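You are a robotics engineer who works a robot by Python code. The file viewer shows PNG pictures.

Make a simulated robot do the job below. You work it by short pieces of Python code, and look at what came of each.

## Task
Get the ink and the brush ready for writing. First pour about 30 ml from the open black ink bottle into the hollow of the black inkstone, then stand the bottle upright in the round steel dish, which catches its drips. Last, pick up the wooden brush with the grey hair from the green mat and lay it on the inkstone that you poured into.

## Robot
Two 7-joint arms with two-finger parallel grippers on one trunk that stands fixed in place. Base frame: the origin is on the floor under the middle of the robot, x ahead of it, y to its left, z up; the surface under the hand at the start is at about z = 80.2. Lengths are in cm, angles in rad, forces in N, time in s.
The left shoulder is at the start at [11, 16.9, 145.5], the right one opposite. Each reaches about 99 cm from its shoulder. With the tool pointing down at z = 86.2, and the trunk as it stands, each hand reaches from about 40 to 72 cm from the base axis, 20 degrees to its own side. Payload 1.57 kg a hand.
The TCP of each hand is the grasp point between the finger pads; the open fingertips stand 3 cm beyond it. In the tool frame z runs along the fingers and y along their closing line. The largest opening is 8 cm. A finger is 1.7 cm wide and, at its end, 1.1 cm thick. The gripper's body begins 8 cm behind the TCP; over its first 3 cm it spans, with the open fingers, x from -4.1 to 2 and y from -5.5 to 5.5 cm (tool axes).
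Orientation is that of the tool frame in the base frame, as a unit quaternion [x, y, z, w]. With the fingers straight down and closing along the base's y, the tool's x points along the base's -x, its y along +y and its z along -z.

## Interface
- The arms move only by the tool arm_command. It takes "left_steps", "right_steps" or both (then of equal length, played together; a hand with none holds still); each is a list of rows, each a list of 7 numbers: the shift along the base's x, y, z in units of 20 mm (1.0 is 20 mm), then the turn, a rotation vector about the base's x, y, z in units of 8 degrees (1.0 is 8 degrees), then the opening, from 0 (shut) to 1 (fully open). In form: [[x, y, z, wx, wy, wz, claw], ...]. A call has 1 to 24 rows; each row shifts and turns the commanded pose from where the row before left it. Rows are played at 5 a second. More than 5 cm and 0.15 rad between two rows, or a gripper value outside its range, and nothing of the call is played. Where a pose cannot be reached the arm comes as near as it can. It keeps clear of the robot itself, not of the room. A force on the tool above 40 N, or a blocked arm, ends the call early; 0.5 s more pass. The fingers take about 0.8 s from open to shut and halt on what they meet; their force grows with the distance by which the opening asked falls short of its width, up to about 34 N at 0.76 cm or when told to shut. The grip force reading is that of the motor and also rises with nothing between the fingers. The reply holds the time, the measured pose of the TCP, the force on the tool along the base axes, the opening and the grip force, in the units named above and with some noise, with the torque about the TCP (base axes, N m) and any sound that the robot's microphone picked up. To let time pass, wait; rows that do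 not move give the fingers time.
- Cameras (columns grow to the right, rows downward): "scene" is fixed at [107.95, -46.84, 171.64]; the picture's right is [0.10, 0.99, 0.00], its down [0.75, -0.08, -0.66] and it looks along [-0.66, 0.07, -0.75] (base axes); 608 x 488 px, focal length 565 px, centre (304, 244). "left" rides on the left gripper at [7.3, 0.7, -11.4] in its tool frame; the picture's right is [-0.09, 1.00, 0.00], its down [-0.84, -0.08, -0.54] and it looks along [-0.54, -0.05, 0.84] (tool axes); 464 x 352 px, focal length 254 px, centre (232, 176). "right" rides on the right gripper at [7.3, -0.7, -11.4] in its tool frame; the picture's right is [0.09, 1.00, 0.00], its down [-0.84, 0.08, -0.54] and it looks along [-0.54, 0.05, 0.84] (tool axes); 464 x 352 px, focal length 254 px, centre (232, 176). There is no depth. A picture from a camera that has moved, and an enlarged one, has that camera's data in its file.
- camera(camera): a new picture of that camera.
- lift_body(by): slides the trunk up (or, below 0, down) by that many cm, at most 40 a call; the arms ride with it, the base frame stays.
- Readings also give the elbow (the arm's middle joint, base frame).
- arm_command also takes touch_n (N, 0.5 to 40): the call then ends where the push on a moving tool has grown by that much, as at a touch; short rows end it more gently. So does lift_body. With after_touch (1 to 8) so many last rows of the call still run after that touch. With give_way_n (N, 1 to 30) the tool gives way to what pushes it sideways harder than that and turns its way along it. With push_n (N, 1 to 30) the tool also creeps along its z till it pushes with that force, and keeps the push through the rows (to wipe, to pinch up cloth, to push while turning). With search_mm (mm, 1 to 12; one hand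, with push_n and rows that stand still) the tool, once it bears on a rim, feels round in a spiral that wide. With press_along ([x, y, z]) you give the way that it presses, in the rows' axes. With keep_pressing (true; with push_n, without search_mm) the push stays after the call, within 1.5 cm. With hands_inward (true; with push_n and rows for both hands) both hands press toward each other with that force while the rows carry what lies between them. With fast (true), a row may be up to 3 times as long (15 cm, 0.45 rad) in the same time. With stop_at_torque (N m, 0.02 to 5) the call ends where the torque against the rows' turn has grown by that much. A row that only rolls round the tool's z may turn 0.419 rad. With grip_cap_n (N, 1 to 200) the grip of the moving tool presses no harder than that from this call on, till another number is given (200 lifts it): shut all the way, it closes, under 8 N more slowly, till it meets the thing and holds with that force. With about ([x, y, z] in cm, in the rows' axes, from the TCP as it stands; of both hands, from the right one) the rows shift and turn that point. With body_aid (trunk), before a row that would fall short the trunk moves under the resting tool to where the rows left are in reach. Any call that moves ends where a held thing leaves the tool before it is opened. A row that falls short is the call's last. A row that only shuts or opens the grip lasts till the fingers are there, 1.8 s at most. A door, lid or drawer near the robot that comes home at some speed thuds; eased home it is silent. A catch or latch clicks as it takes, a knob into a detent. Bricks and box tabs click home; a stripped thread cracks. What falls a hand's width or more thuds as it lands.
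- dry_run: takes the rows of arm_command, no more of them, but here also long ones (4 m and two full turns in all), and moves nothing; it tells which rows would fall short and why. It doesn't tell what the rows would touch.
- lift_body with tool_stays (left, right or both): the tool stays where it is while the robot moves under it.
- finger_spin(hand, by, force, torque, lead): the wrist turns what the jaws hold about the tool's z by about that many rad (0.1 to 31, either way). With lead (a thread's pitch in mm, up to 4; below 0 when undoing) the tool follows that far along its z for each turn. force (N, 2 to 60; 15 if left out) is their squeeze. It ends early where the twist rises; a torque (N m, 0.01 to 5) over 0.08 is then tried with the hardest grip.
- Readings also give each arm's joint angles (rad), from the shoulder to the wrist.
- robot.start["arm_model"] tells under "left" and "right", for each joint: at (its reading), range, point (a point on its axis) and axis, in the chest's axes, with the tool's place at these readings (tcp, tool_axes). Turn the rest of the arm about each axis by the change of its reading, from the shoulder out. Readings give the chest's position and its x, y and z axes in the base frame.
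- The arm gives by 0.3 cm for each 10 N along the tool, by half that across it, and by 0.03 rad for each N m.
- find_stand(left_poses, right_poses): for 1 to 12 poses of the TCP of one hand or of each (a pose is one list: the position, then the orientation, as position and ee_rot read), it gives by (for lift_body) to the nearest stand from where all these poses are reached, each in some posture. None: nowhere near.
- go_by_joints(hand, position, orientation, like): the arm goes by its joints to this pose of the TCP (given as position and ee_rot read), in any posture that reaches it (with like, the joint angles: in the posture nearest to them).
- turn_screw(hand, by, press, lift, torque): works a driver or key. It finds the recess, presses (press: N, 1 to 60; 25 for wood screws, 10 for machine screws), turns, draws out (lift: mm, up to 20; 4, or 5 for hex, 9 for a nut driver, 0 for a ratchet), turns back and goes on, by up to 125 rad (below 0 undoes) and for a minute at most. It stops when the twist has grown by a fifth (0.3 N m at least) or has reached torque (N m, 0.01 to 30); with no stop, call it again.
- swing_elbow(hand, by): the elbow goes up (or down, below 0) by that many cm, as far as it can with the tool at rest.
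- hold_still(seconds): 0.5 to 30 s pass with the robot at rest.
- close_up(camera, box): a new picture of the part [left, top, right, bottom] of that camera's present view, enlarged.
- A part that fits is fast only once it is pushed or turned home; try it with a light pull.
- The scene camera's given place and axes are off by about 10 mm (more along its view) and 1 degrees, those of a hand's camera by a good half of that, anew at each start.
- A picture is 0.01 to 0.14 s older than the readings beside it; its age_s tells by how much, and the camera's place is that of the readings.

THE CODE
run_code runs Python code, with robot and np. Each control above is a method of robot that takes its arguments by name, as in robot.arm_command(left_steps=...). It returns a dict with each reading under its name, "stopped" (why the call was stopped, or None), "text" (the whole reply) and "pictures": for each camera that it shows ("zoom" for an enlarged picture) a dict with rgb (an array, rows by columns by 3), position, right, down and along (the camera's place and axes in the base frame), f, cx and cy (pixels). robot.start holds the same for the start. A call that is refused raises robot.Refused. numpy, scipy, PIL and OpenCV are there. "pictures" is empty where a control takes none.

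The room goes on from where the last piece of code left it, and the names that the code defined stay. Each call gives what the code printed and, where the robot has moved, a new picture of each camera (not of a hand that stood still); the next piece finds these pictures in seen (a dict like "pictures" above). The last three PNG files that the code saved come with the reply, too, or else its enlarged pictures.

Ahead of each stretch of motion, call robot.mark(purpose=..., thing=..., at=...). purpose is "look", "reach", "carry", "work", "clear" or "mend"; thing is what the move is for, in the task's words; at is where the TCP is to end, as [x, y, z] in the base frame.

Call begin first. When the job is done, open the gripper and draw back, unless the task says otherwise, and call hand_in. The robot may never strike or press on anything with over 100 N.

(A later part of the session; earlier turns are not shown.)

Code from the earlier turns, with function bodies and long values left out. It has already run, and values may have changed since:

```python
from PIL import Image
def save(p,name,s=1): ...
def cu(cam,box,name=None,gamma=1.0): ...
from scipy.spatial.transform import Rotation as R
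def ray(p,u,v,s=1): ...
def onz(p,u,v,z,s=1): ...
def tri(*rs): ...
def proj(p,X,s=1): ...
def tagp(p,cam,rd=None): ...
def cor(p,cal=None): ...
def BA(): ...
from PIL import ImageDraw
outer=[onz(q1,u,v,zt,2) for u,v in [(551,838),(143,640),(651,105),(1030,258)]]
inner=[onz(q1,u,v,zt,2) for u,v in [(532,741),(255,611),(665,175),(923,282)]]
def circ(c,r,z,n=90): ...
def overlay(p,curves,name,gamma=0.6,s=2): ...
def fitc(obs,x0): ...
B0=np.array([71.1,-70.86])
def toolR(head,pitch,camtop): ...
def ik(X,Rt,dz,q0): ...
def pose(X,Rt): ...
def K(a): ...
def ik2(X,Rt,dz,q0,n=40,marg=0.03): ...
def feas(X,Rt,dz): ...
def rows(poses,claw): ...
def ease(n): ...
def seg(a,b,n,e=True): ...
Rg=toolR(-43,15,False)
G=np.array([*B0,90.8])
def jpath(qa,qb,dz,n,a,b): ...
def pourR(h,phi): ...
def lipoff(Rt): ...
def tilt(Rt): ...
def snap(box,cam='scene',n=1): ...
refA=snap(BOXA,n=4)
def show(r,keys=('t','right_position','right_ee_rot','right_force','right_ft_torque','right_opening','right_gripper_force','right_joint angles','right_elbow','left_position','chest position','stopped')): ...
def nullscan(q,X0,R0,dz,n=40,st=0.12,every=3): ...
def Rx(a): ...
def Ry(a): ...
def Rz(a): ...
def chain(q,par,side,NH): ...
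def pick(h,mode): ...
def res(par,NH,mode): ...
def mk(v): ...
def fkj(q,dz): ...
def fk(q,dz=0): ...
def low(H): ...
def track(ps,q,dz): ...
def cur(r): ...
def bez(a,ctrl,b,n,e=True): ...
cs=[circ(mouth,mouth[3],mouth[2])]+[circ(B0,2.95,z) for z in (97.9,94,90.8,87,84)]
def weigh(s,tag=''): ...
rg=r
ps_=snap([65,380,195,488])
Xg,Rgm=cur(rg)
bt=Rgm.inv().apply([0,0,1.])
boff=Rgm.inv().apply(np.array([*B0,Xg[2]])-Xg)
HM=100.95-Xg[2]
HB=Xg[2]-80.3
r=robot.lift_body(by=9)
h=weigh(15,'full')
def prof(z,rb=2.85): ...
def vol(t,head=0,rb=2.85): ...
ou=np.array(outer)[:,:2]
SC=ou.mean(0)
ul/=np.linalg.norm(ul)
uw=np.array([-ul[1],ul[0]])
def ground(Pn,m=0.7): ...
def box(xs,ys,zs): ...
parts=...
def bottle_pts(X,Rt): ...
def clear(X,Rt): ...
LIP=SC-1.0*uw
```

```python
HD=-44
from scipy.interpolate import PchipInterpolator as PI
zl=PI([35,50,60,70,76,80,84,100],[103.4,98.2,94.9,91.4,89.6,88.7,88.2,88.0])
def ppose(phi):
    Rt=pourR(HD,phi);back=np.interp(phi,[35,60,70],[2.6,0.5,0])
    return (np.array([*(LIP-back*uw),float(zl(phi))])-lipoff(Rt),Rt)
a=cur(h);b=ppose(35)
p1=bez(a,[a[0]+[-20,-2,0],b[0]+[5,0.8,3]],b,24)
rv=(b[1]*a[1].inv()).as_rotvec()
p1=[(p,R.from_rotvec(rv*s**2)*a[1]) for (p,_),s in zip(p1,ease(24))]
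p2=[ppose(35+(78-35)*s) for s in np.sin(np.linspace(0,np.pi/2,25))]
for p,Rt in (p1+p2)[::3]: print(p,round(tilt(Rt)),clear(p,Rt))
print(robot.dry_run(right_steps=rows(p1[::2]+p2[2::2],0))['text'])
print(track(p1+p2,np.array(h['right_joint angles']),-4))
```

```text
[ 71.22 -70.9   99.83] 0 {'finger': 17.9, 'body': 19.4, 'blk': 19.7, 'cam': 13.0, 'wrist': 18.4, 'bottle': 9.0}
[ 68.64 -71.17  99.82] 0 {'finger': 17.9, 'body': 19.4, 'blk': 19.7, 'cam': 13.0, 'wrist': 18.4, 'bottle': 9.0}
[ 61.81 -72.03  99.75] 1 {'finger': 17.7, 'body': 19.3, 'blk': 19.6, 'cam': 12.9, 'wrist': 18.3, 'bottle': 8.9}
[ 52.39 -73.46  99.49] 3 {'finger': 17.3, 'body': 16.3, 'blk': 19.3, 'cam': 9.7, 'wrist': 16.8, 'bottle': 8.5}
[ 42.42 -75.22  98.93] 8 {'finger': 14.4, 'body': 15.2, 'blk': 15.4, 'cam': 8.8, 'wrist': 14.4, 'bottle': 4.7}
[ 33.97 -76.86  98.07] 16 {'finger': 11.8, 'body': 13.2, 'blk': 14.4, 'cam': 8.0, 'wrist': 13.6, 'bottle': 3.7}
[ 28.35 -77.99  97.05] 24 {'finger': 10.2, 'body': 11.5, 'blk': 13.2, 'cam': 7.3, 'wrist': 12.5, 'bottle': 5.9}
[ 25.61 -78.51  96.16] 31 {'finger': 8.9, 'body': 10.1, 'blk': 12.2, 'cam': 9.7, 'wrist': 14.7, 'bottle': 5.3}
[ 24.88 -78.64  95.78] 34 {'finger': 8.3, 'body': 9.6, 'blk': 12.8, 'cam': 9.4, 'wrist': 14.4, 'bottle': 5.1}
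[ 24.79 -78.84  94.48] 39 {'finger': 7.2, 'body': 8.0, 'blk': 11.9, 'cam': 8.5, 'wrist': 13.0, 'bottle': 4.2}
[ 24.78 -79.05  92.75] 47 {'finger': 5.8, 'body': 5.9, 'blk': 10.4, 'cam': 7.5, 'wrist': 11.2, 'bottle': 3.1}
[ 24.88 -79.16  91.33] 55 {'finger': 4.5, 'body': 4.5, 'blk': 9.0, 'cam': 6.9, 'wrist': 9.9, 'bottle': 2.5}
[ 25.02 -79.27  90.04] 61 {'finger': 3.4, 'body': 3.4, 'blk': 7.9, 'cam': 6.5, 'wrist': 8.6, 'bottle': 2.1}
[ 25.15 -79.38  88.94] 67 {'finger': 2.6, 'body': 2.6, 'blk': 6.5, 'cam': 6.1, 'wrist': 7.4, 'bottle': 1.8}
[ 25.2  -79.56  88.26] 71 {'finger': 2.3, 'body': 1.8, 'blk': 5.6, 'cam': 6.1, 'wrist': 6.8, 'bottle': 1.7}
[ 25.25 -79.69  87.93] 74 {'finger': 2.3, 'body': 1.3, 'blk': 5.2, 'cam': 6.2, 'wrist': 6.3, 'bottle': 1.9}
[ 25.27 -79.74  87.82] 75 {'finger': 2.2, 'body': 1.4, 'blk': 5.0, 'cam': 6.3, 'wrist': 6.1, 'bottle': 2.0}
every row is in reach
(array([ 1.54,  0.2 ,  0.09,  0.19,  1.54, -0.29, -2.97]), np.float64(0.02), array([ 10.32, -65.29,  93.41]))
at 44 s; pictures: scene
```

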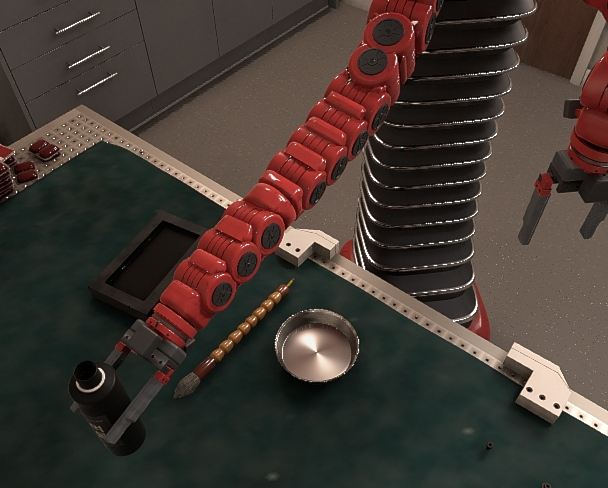

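```python
t_=robot.dry_run(right_steps=rows(p1[::2]+p2[3::3]+[ppose(x) for x in (84,90,96)],0))['text'];print(t_)
if 'every row' in t_:
    robot.mark(purpose='carry',thing='open black ink bottle',at=[float(x) for x in p1[-1][0]])
    r=robot.arm_command(right_steps=rows(p1,0));print(r['text']);print(p1[-1][0],tilt(cur(r)[1]),tilt(p1[-1][1]))
    ps_=snap([30,120,250,330]);bp=bottle_pts(*cur(r));overlay(ps_,[bp[0],bp[1],bp[-1]],'b.png')
```

```text
right hand would fall short: row 21, 22, 23 (row 21: joint 7 at its end (1 is at the shoulder); short by 0.1 cm and 0.052 rad; another posture of the arm reaches the last pose; with body_aid the robot looks for a place from which the rows are in reach)
at 44 s; pictures: scene
```

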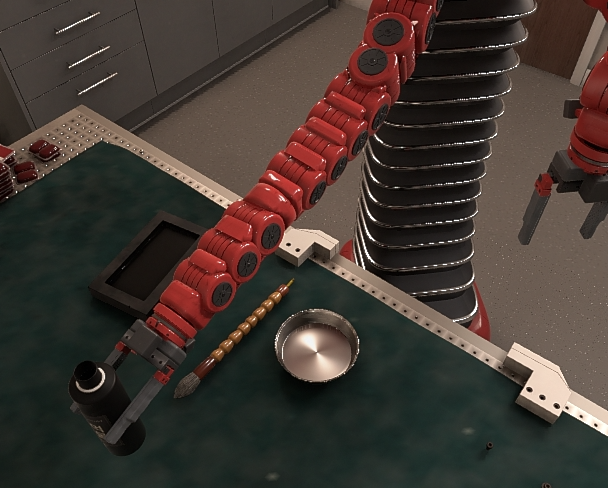

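```python
def mkp1():
    a=cur(h);b=ppose(35)
    p1=bez(a,[a[0]+[-18,-2,0],b[0]+[5,0.8,3]],b,24)
    R_a=pourR(-43,0);er=(a[1]*R_a.inv()).as_rotvec()
    return [(p,R.from_rotvec(er*(1-s))*pourR(-43+(HD+43)*s,35*s*s)) for (p,_),s in zip(p1,ease(24))]
for al in (0,4):
  for HD in (-44,-52,-60,-68):
    LIP=SC-1.0*uw+al*ul
    p1=mkp1();pp_=[ppose(x) for x in (43,51,59,67,74,80,84,88,92,96,102)]
    print(al,HD,robot.dry_run(right_steps=rows(p1[::2]+pp_,0))['text'][:110],track(p1+pp_[:8],np.array(h['right_joint angles']),-4)[0],clear(*ppose(84)))
```

```text
0 -44 right hand would fall short: row 19, 20, 21, 22, 23 (row 19: joint 7 at its end (1 is at the shoulder); short  [ 1.61  0.19  0.04  0.23  1.33 -0.29 -2.97] {'finger': 2.3, 'body': 1.2, 'blk': 4.9, 'cam': 7.3, 'wrist': 5.7, 'bottle': 2.1}
0 -52 every row is in reach [ 1.37  0.15  0.17  0.25  1.59 -0.22 -2.93] {'finger': 1.7, 'body': 1.1, 'blk': 4.9, 'cam': 7.3, 'wrist': 6.5, 'bottle': 2.1}
0 -60 every row is in reach [ 1.18  0.1   0.27  0.28  1.61 -0.13 -2.69] {'finger': 1.1, 'body': 1.0, 'blk': 4.7, 'cam': 7.3, 'wrist': 6.5, 'bottle': 2.1}
0 -68 every row is in reach [ 0.7   0.01  0.49  0.27 -0.34 -0.02 -0.14] {'finger': 1.0, 'body': 0.8, 'blk': 4.5, 'cam': 7.3, 'wrist': 6.5, 'bottle': 2.1}
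4 -44 right hand would fall short: row 18, 19, 20, 21, 22, 23 (row 18: joint 7 at its end (1 is at the shoulder); sh [ 1.56  0.22  0.02  0.2   1.3  -0.26 -2.97] {'finger': 2.3, 'body': 1.2, 'blk': 4.9, 'cam': 7.3, 'wrist': 3.4, 'bottle': 2.1}
4 -52 right hand would fall short: row 23 (row 23: joint 7 at its end (1 is at the shoulder); short by 1.0 cm and 0. [ 1.51  0.18  0.03  0.22  1.36 -0.21 -2.97] {'finger': 1.7, 'body': 1.1, 'blk': 4.9, 'cam': 7.3, 'wrist': 3.4, 'bottle': 2.1}
4 -60 every row is in reach [ 1.19  0.14  0.2   0.25  1.51 -0.13 -2.73] {'finger': 1.1, 'body': 1.0, 'blk': 4.7, 'cam': 7.3, 'wrist': 3.4, 'bottle': 2.1}
4 -68 every row is in reach [ 0.59  0.05  0.48  0.22 -0.29 -0.01 -0.25] {'finger': 1.0, 'body': 0.8, 'blk': 4.5, 'cam': 5.0, 'wrist': 3.4, 'bottle': 2.1}
at 44 s; pictures: scene
```

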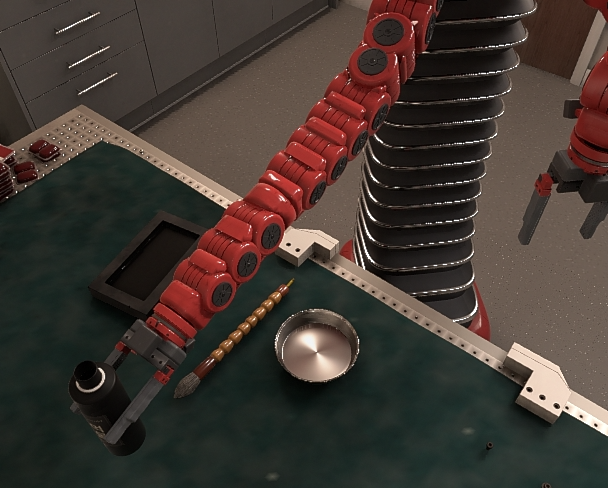

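```python
HD=-57;LIP=SC-1.0*uw
zl=PI([35,50,60,70,76,80,84,100],[103.4,98.4,95.1,91.9,90.1,89.2,88.7,88.4])
p1=mkp1();print(min(min(clear(*x).values()) for x in p1))
t_=robot.dry_run(right_steps=rows(p1[::2]+[ppose(x) for x in (43,51,59,67,74,80,84,88,92,96,102)],0))['text'];print(t_)
if 'every row' in t_:
    robot.mark(purpose='carry',thing='open black ink bottle',at=[float(x) for x in p1[-1][0]])
    r=robot.arm_command(right_steps=rows(p1,0));print(r['text']);print(p1[-1][0],tilt(cur(r)[1]),tilt(p1[-1][1]))
    ps_=snap([30,120,250,330]);bp=bottle_pts(*cur(r));overlay(ps_,[bp[0],bp[1],bp[-1]],'b.png')
```

```text
3.1
every row is in reach
t: 49.3
left_position: [58.93, -6.44, 115.12]
left_ee_rot: [0.0, 1.0, 0.001, -0.001]
left_force: [0.9, 0.0, 0.4]
left_ft_torque: [0.0, 0.02, 0.02]
left_opening: 8.0
left_gripper_force: 0.1
left_joint angles: [0.459, 0.644, -0.564, 0.091, 0.37, -0.689, 0.824]
left_elbow: [45.57, 8.04, 136.74]
right_position: [23.79, -77.57, 95.72]
right_ee_rot: [0.151, 0.778, -0.439, 0.424]
right_force: [0.4, 0.7, -2.7]
right_ft_torque: [0.04, -0.08, 0.01]
right_opening: 5.84
right_gripper_force: 23.7
right_joint angles: [1.115, 0.073, 0.424, 0.347, 1.454, -0.145, -1.258]
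right_elbow: [3.75, -39.12, 101.58]
right joints allow a turn about the tool's z of: [4.538, -1.745]
trunk travel left (down, up): [-72.9, 16.1]
chest position: [0.23, -0.24, 132.94]
chest axes: [[1.0, 0.0, -0.002], [0.0, 1.0, 0.0016], [0.002, -0.0016, 1.0]]
[ 23.75 -77.58  95.78] 33.906714181356286 33.87678113936302
at 49 s; pictures: scene, right, b.png
```

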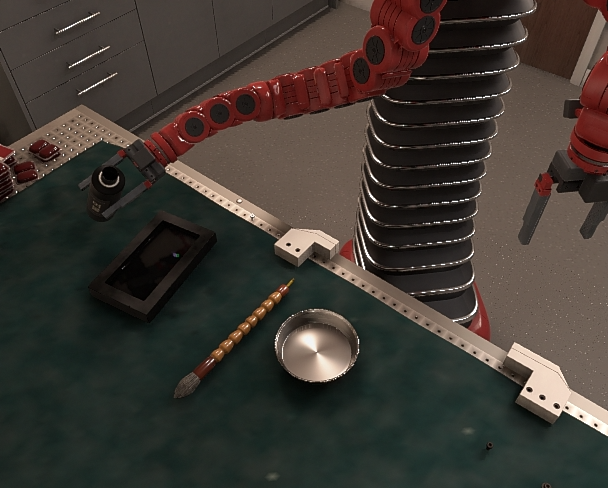

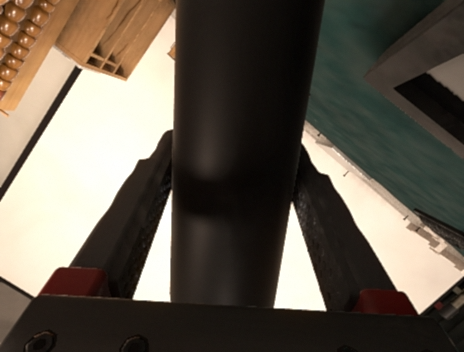

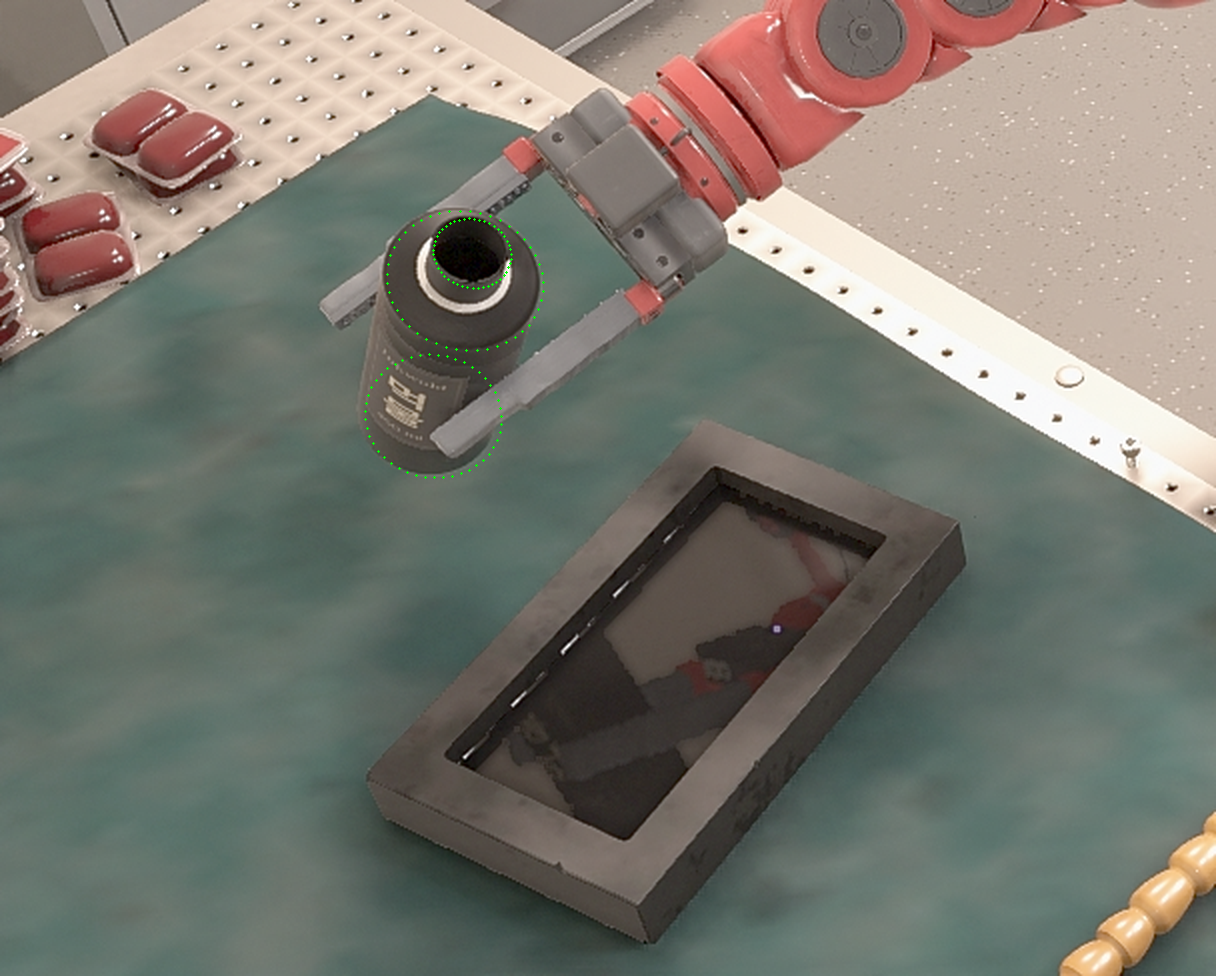

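```python
robot.mark(purpose='work',thing='pour ink from the bottle into the inkstone',at=[float(x) for x in ppose(85)[0]])
ss=np.linspace(0,1,23);p2=[ppose(35+(76-35)*s) for s in 1-(1-ss)**3*(1+3*ss)]
r=robot.arm_command(right_steps=rows(p2,0));show(r);PHI=76;print(p2[-1][0],tilt(cur(r)[1]),tilt(p2[-1][1]),cur(r)[0]+lipoff(cur(r)[1]),clear(*cur(r)))
ps_=snap([60,160,230,325]);bp=bottle_pts(*cur(r));overlay(ps_,[bp[0],bp[1],bp[-1]],'b.png')
BOXP=[115,200,215,280]
pz=snap(BOXP);overlay(pz,[],'c.png',0.5)
```

```text
{'t': 53.9, 'right_position': [23.45, -78.33, 88.35], 'right_ee_rot': [-0.132, 0.783, -0.558, 0.243], 'right_force': [-0.2, 0.4, -3.6], 'right_ft_torque': [0.07, -0.08, 0.0], 'right_opening': 5.84, 'right_gripper_force': 23.9, 'right_joint angles': [1.33, 0.112, 0.199, 0.288, 1.518, -0.176, -2.55], 'right_elbow': [7.47, -38.92, 96.75], 'left_position': [58.93, -6.45, 115.12], 'chest position': [0.24, -0.25, 132.94], 'stopped': None}
[ 23.42 -78.28  88.48] 73.07618408055315 73.05396799363614 [ 30.42 -71.02  89.97] {'finger': 1.6, 'body': 1.5, 'blk': 5.2, 'cam': 6.6, 'wrist': 6.9, 'bottle': 2.2}
at 54 s; pictures: scene, right, b.png, c.png
```

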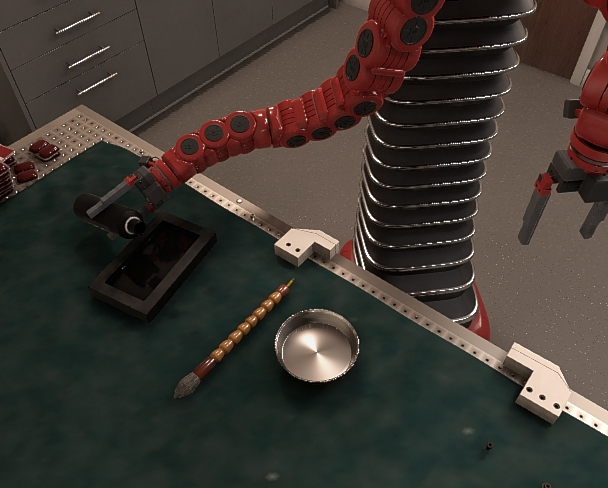

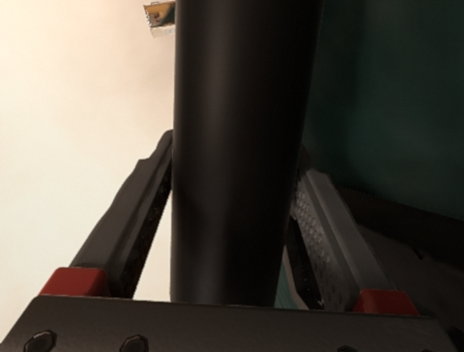

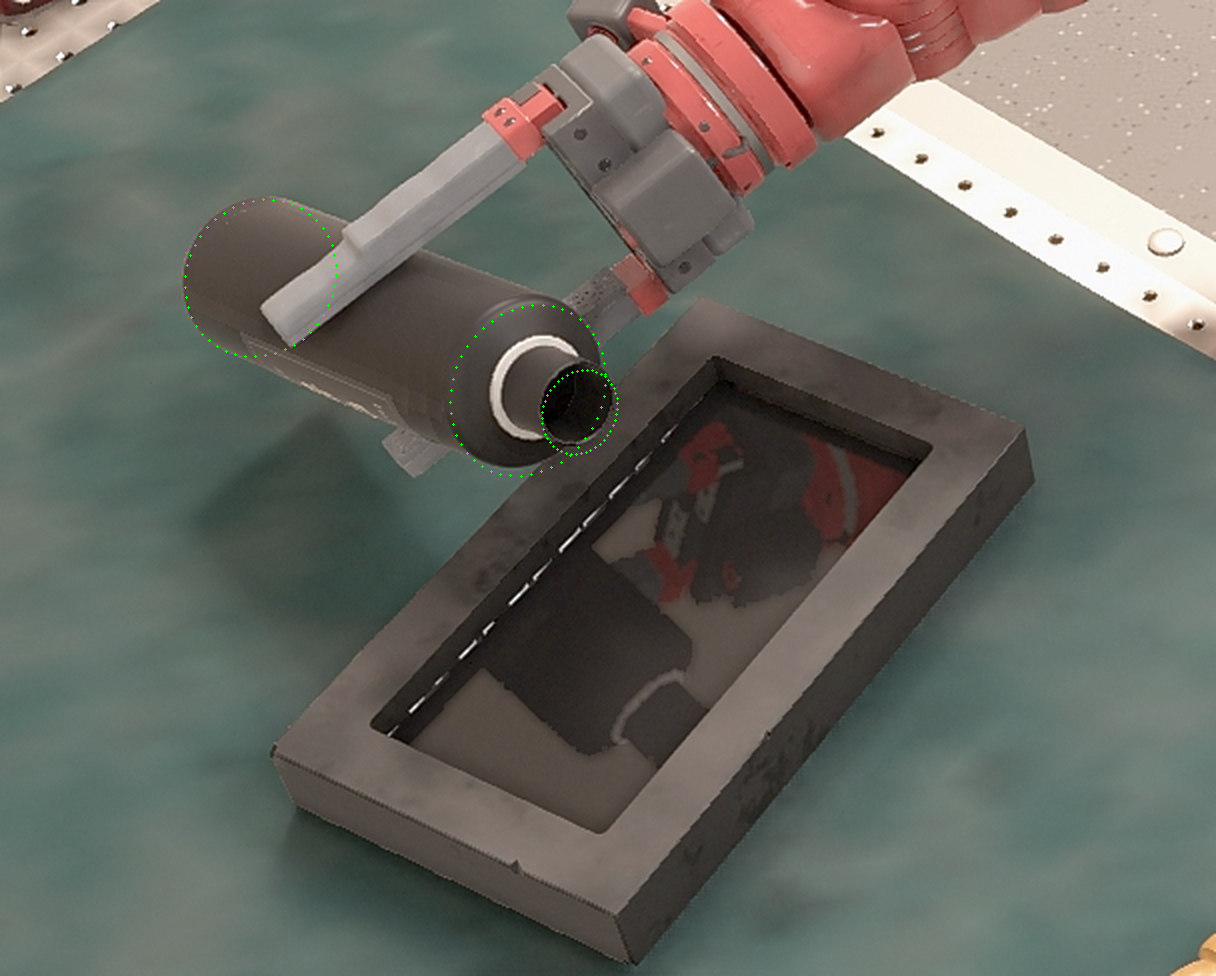

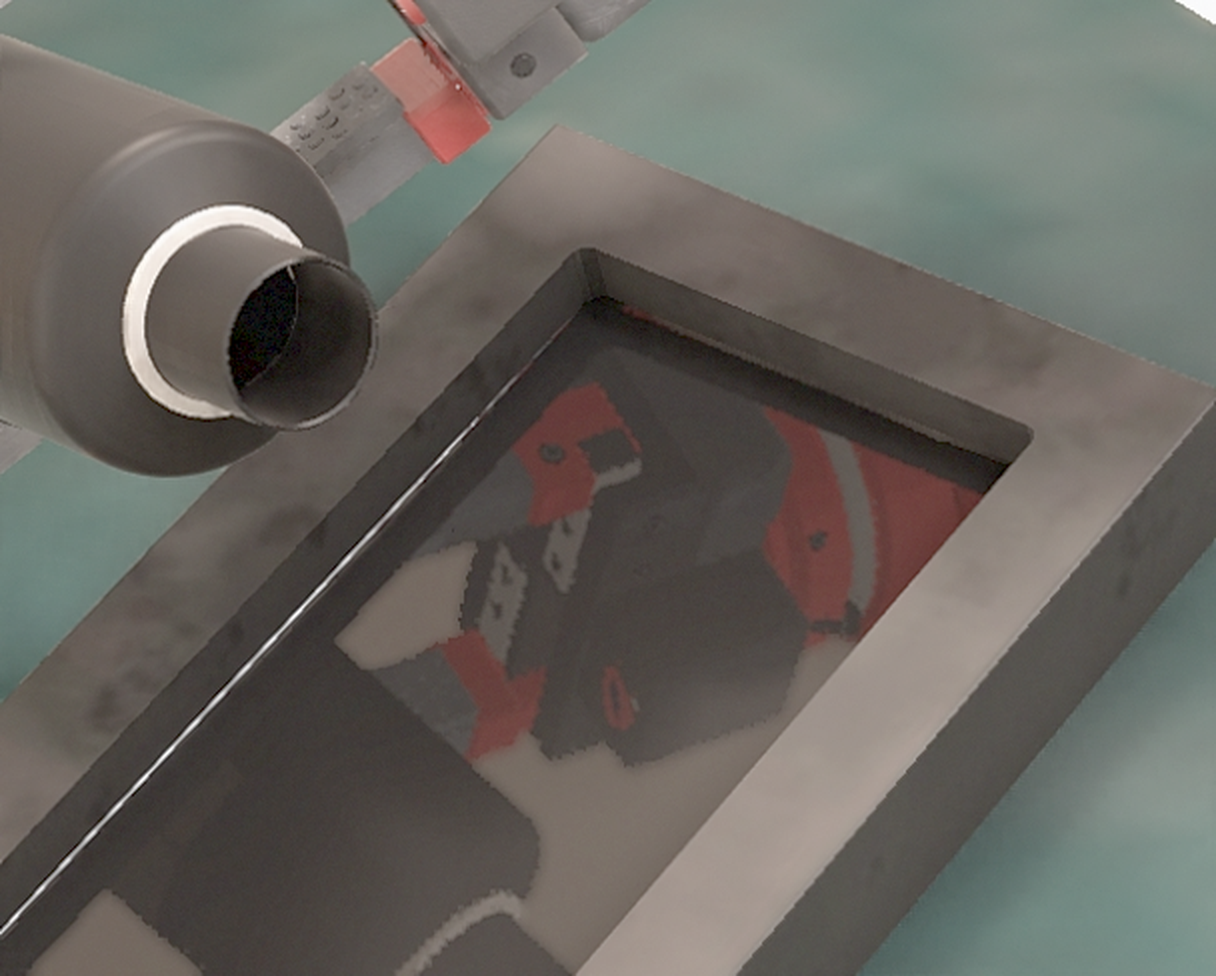

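```python
from scipy.ndimage import map_coordinates,gaussian_filter1d
IN=np.array(inner);ZS=np.arange(80.0,84.0,0.01)
def wallimg(p,i,j,s0,s1):
    q=cor(p);s=np.linspace(s0,s1,300);base=IN[i]+(IN[j]-IN[i])*s[:,None]
    Pn=np.repeat(base[None],len(ZS),0);Pn[:,:,2]=ZS[:,None]
    uv=proj(q,Pn.reshape(-1,3));g=np.asarray(p['rgb'],float).mean(2)
    return map_coordinates(g,[uv[:,1]-.5,uv[:,0]-.5],order=1,mode='nearest').reshape(len(ZS),-1)
def profs(p): return wallimg(p,2,1,0.3,0.55).mean(1),wallimg(p,2,3,0.2,0.75).mean(1)
def gauge(p):
    a,b=profs(p);m=(ZS>81.6)&(ZS<82.9)
    k=np.argmax(a*m);w=np.clip(a-(a[k]+np.median(a[m]))/2,0,None)*(np.abs(ZS-ZS[k])<0.3);g=(w@ZS)/w.sum()
    d=gaussian_filter1d(b,3,order=1)
    def pk(d,lo,hi):
        m=(ZS>lo)&(ZS<hi);k=np.argmax(np.where(m,d,-9));w=np.clip(d-d[k]/2,0,None)*(np.abs(ZS-ZS[k])<0.15);return (w@ZS)/w.sum()
    return np.round([g,pk(-d,80.4,81.7),pk(d,83.1,83.7)],3).tolist()
def plot(ps,name):
    im=Image.new('RGB',(1200,800),'white');d=ImageDraw.Draw(im);cols=['black','red','blue','green','orange','purple']
    for z in np.arange(80,84.01,0.2): d.line([((z-80)*300,0),((z-80)*300,800)],fill='#ddd');d.text(((z-80)*300,0),f'{z:.1f}',fill='black')
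    for p,c in zip(ps,cols):
        a,b=profs(p)
        d.line(list(zip((ZS-80)*300,390-a*5)),fill=c);d.line(list(zip((ZS-80)*300,790-b*8)),fill=c)
    im.save(name)
ref0=snap(BOXP,n=3)
print(gauge(refA),gauge(pz),gauge(ref0));plot([refA,pz,ref0],'a.png')
```

```text
[82.225, 80.898, 83.451] [82.226, 80.865, 83.451] [82.226, 80.866, 83.451]
at 54 s; pictures: a.png
```

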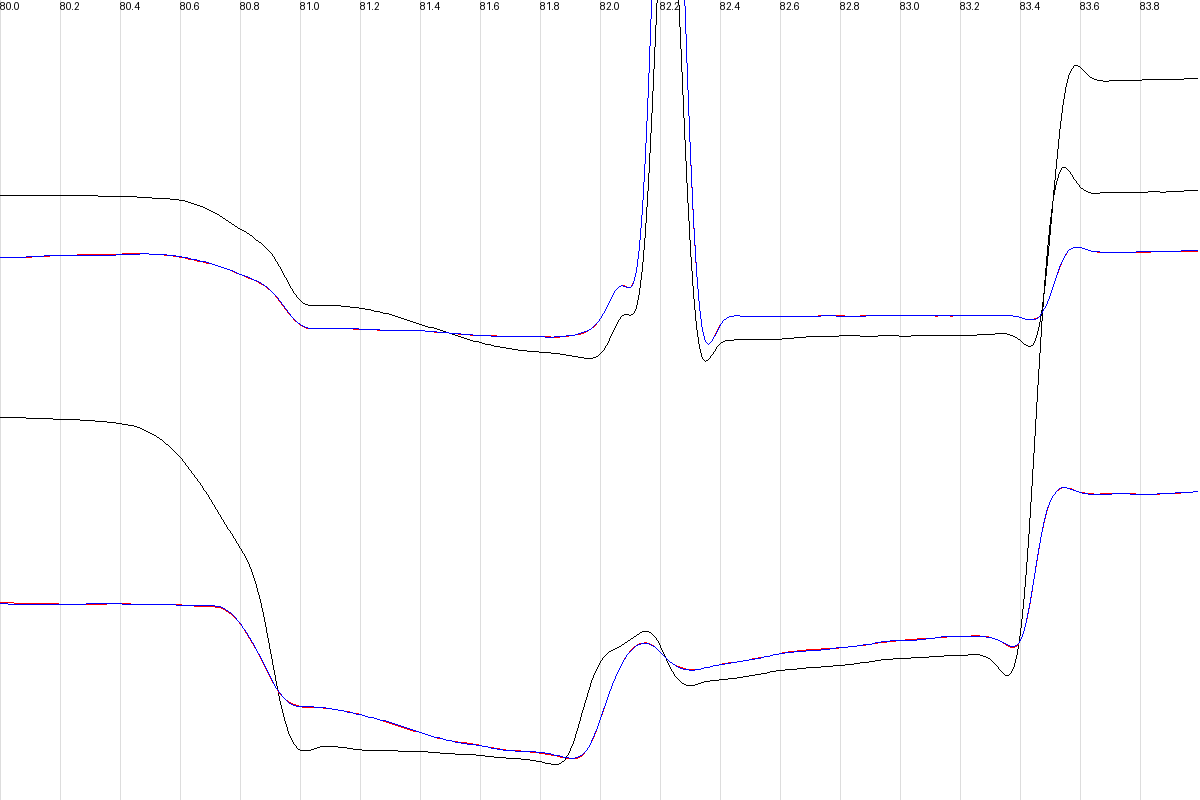

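```python
AREA=187.0;G0=gauge(ref0)
def meas():
    p=snap(BOXP);g=gauge(p);return p,round((g[0]-G0[0])*AREA,1),round((g[1]-G0[1])/2*AREA,1)
def goto_phi(phi,n,e=True):
    global PHI
    ps=[ppose(PHI+(phi-PHI)*s) for s in (ease(n) if e else np.linspace(0,1,n+1))]
    r=robot.arm_command(right_steps=rows(ps,0));PHI=phi;return r
r=goto_phi(82.5,12);show(r);print(tilt(cur(r)[1]),cur(r)[0]+lipoff(cur(r)[1]))
p,v1,v2=meas();print(v1,v2)
if v1>3: r=goto_phi(78,3)
overlay(p,[],'a.png',0.5)
BOXN=[118,210,158,242];overlay(snap(BOXN,n=2),[],'b.png',0.4)
```

```text
{'t': 56.8, 'right_position': [23.49, -78.49, 88.22], 'right_ee_rot': [-0.177, 0.773, -0.571, 0.211], 'right_force': [-0.9, -0.1, -2.9], 'right_ft_torque': [0.06, -0.04, 0.02], 'right_opening': 5.84, 'right_gripper_force': 23.2, 'right_joint angles': [1.349, 0.117, 0.183, 0.281, 1.515, -0.182, -2.697], 'right_elbow': [7.45, -38.92, 96.62], 'left_position': [58.93, -6.44, 115.12], 'chest position': [0.24, -0.25, 132.94], 'stopped': None}
79.30097991731915 [ 30.35 -70.92  88.74]
0.0 0.0
at 57 s; pictures: scene, right, a.png, b.png
```

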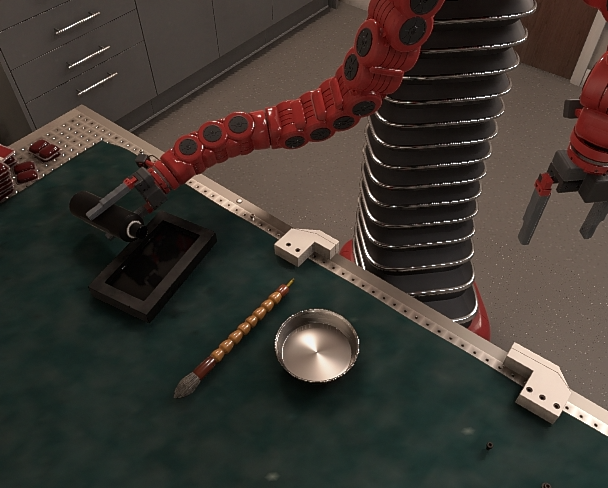

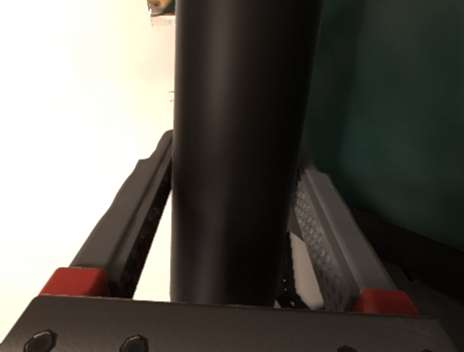

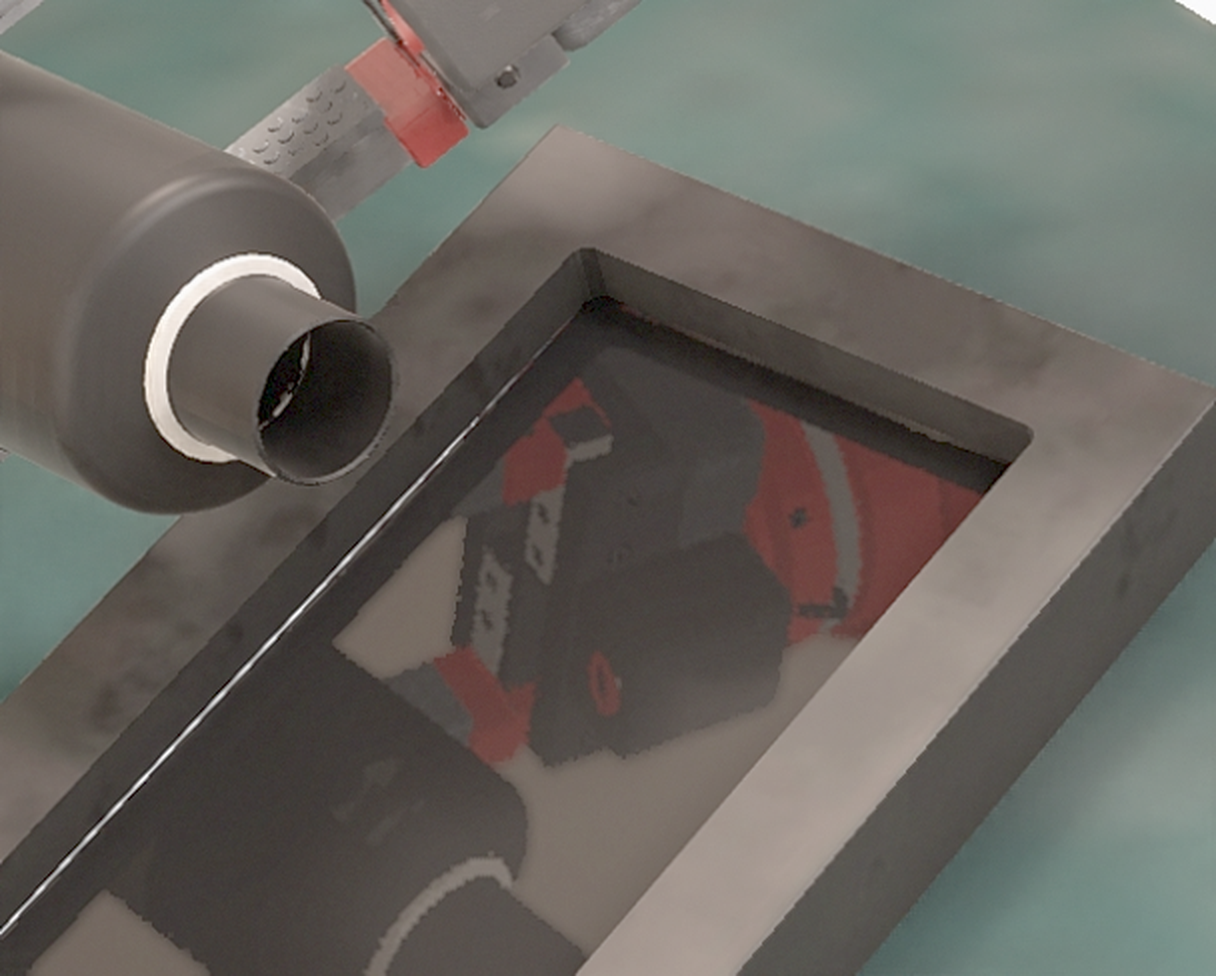

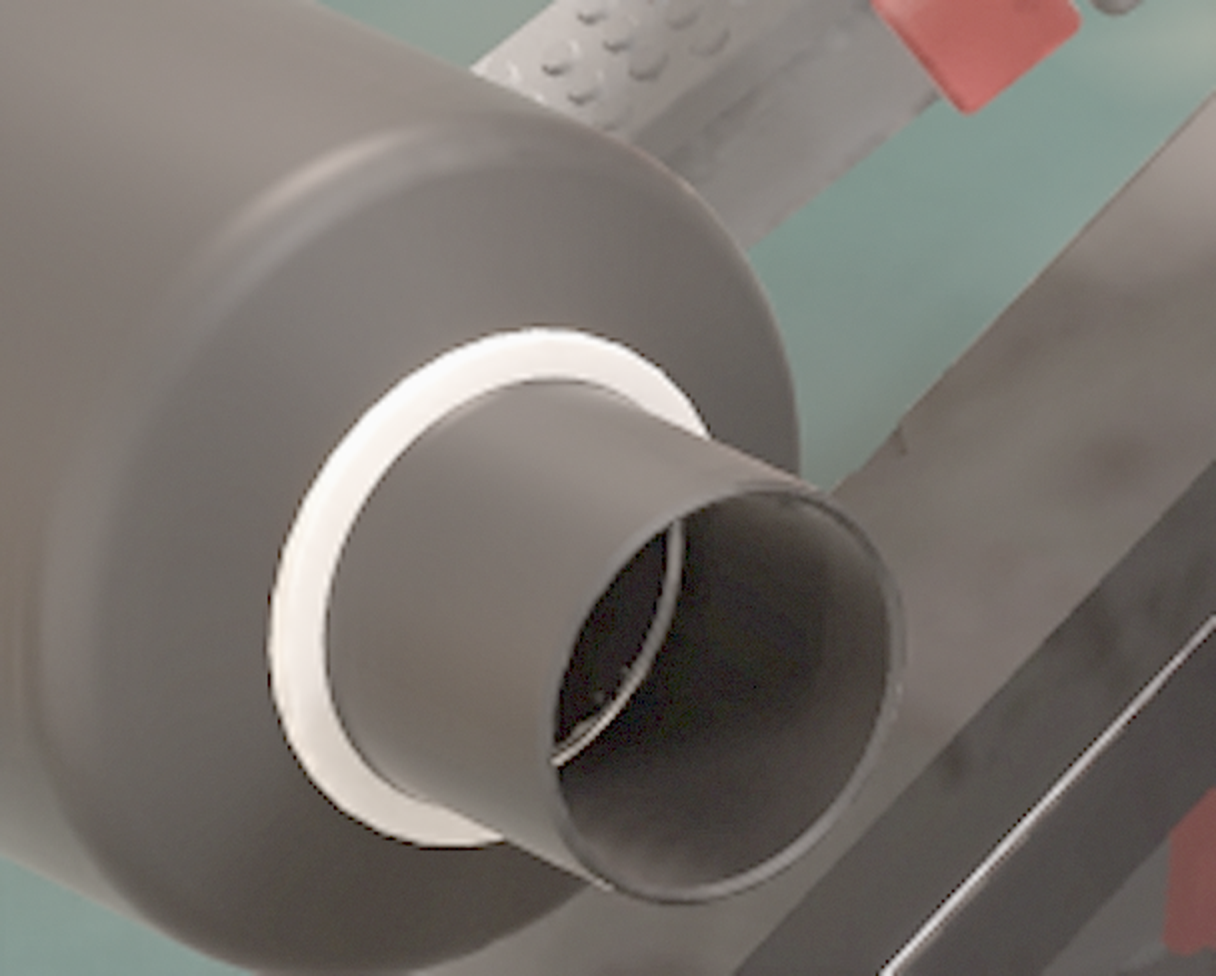

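```python
r=goto_phi(84.5,6);print(r['t'],tilt(cur(r)[1]),cur(r)[0]+lipoff(cur(r)[1]))
p,v1,v2=meas();print(v1,v2)
overlay(p,[],'a.png',0.5)
overlay(snap(BOXN,n=2),[],'b.png',0.4)
```

```text
58.8 80.88759451234421 [ 30.29 -70.95  88.71]
0.0 -0.4
at 59 s; pictures: scene, a.png, b.png
```

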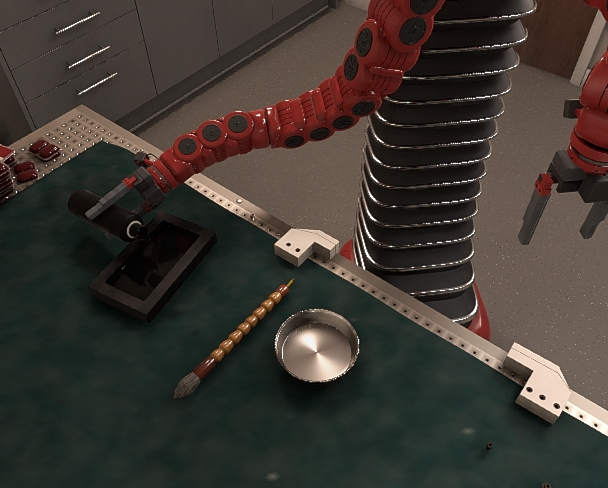

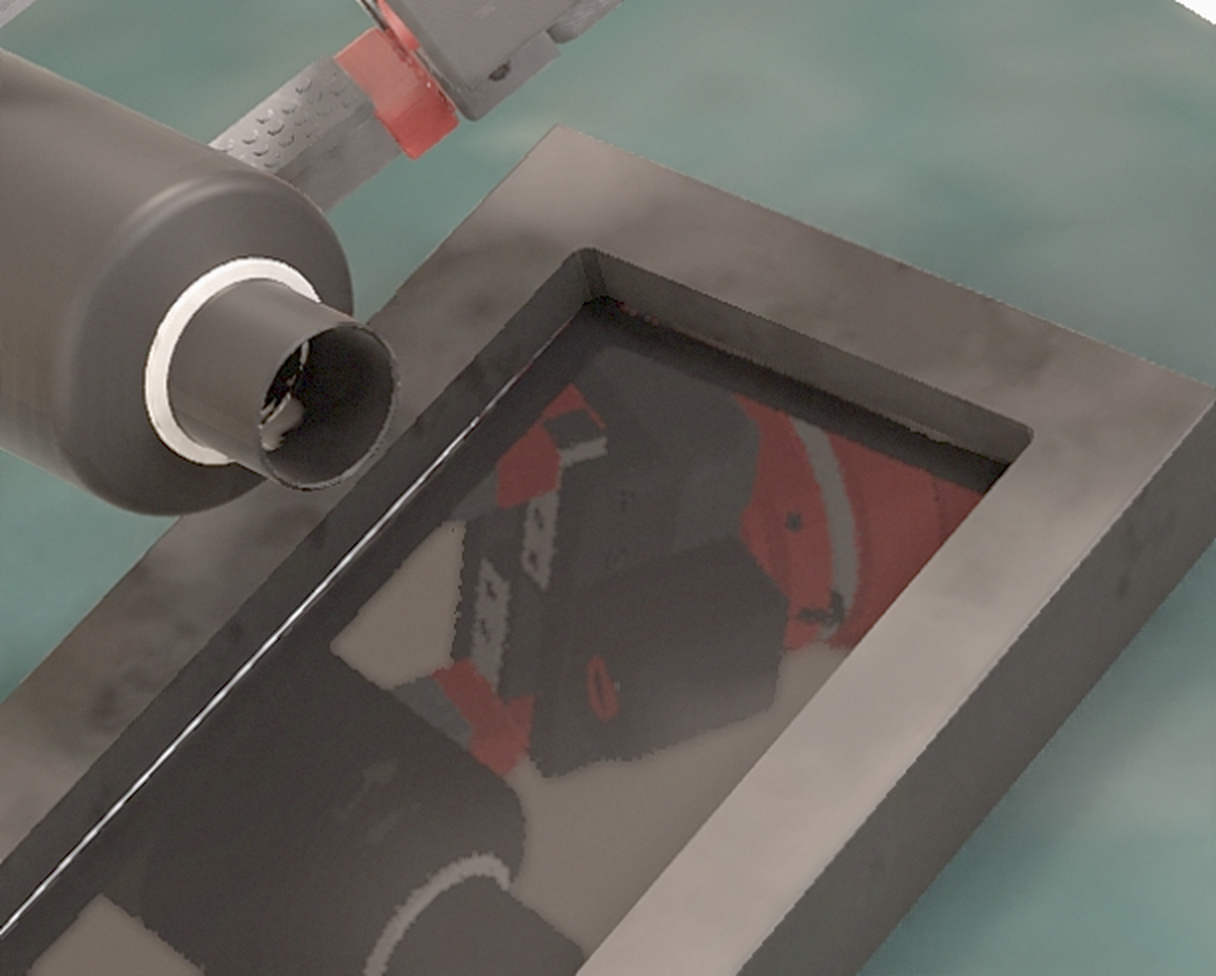

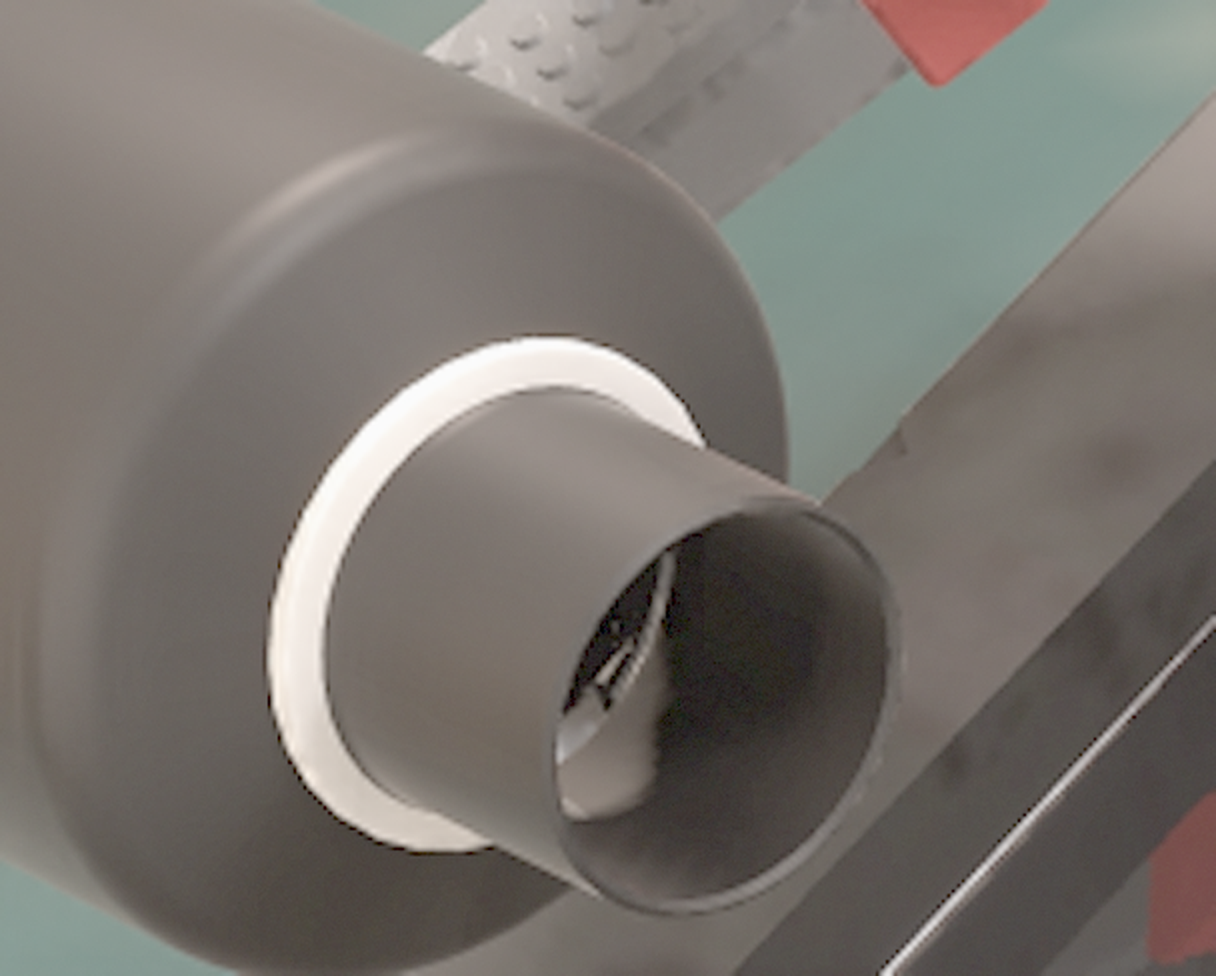

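```python
r=goto_phi(86,5);print(r['t'],tilt(cur(r)[1]),cur(r)[0]+lipoff(cur(r)[1]))
for i in range(2):
    p,v1,v2=meas();print(v1,v2)
overlay(p,[],'a.png',0.5)
overlay(snap(BOXN),[],'b.png',0.4)
```

```text
60.7 82.27930987790289 [ 30.33 -70.95  88.66]
0.0 -0.1
0.0 -0.3
at 61 s; pictures: scene, a.png, b.png
```

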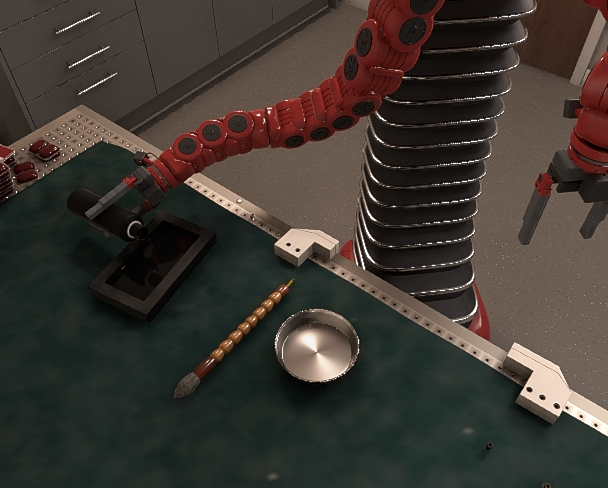

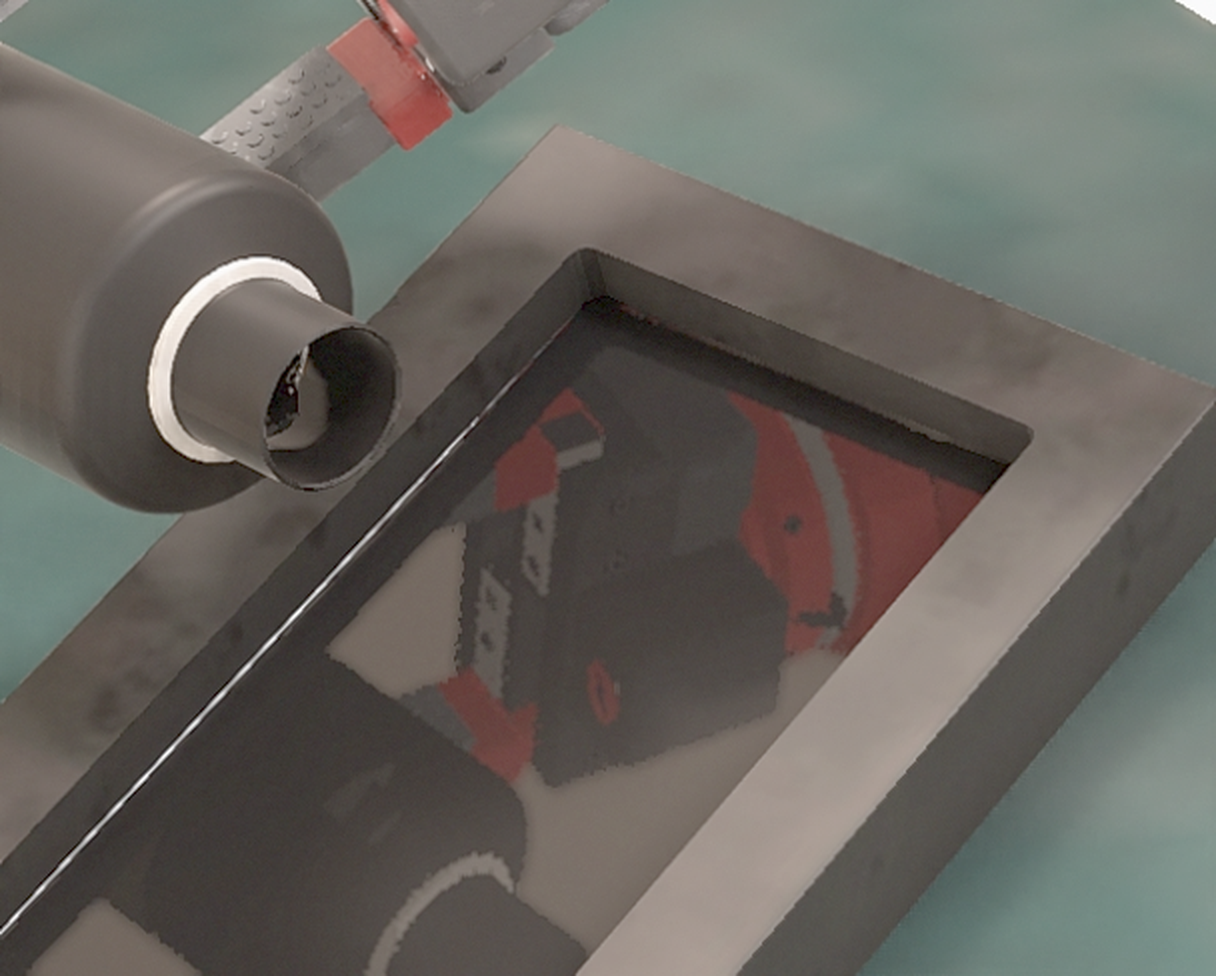

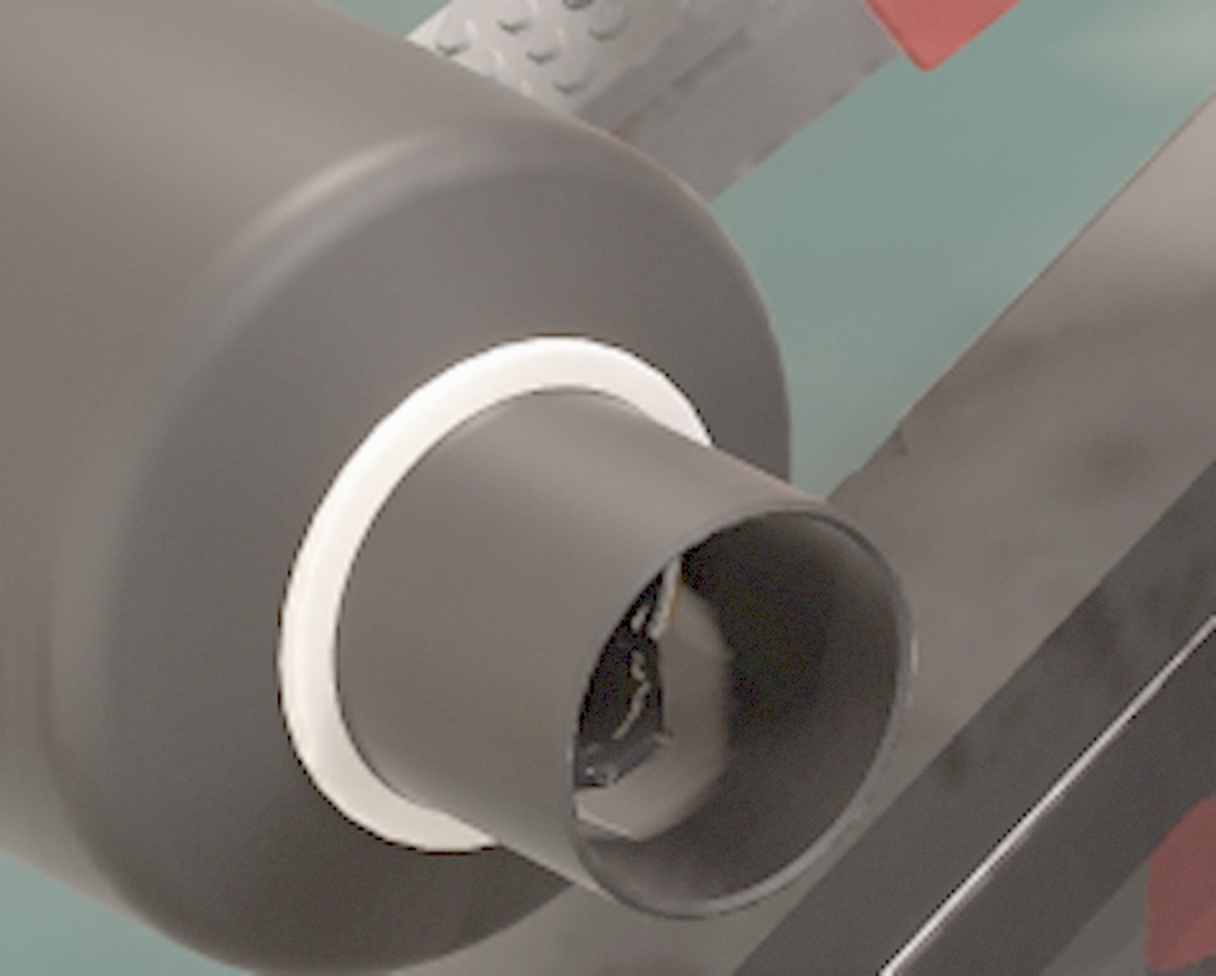

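```python
frames=[]
for k in range(3):
    r=goto_phi(PHI+0.8,3)
    for i in range(2):
        p,v1,v2=meas();frames.append(p);print(r['t'],round(PHI,1),round(tilt(cur(r)[1]),2),v1,v2,[l for l in r['text'].split('\n') if 'sound' in l or 'hear' in l])
    if v1>0.6 or abs(v2)>2: break
if v1>22: r=goto_phi(PHI-5,3)
overlay(p,[],'a.png',0.5)
```

```text
62.1 86.8 83.4 0.0 -0.4 []
62.1 86.8 83.4 0.0 -0.4 []
63.1 87.6 84.03 -119.5 60.6 []
63.1 87.6 84.03 -146.0 50.4 []
at 63 s; pictures: scene, a.png
```

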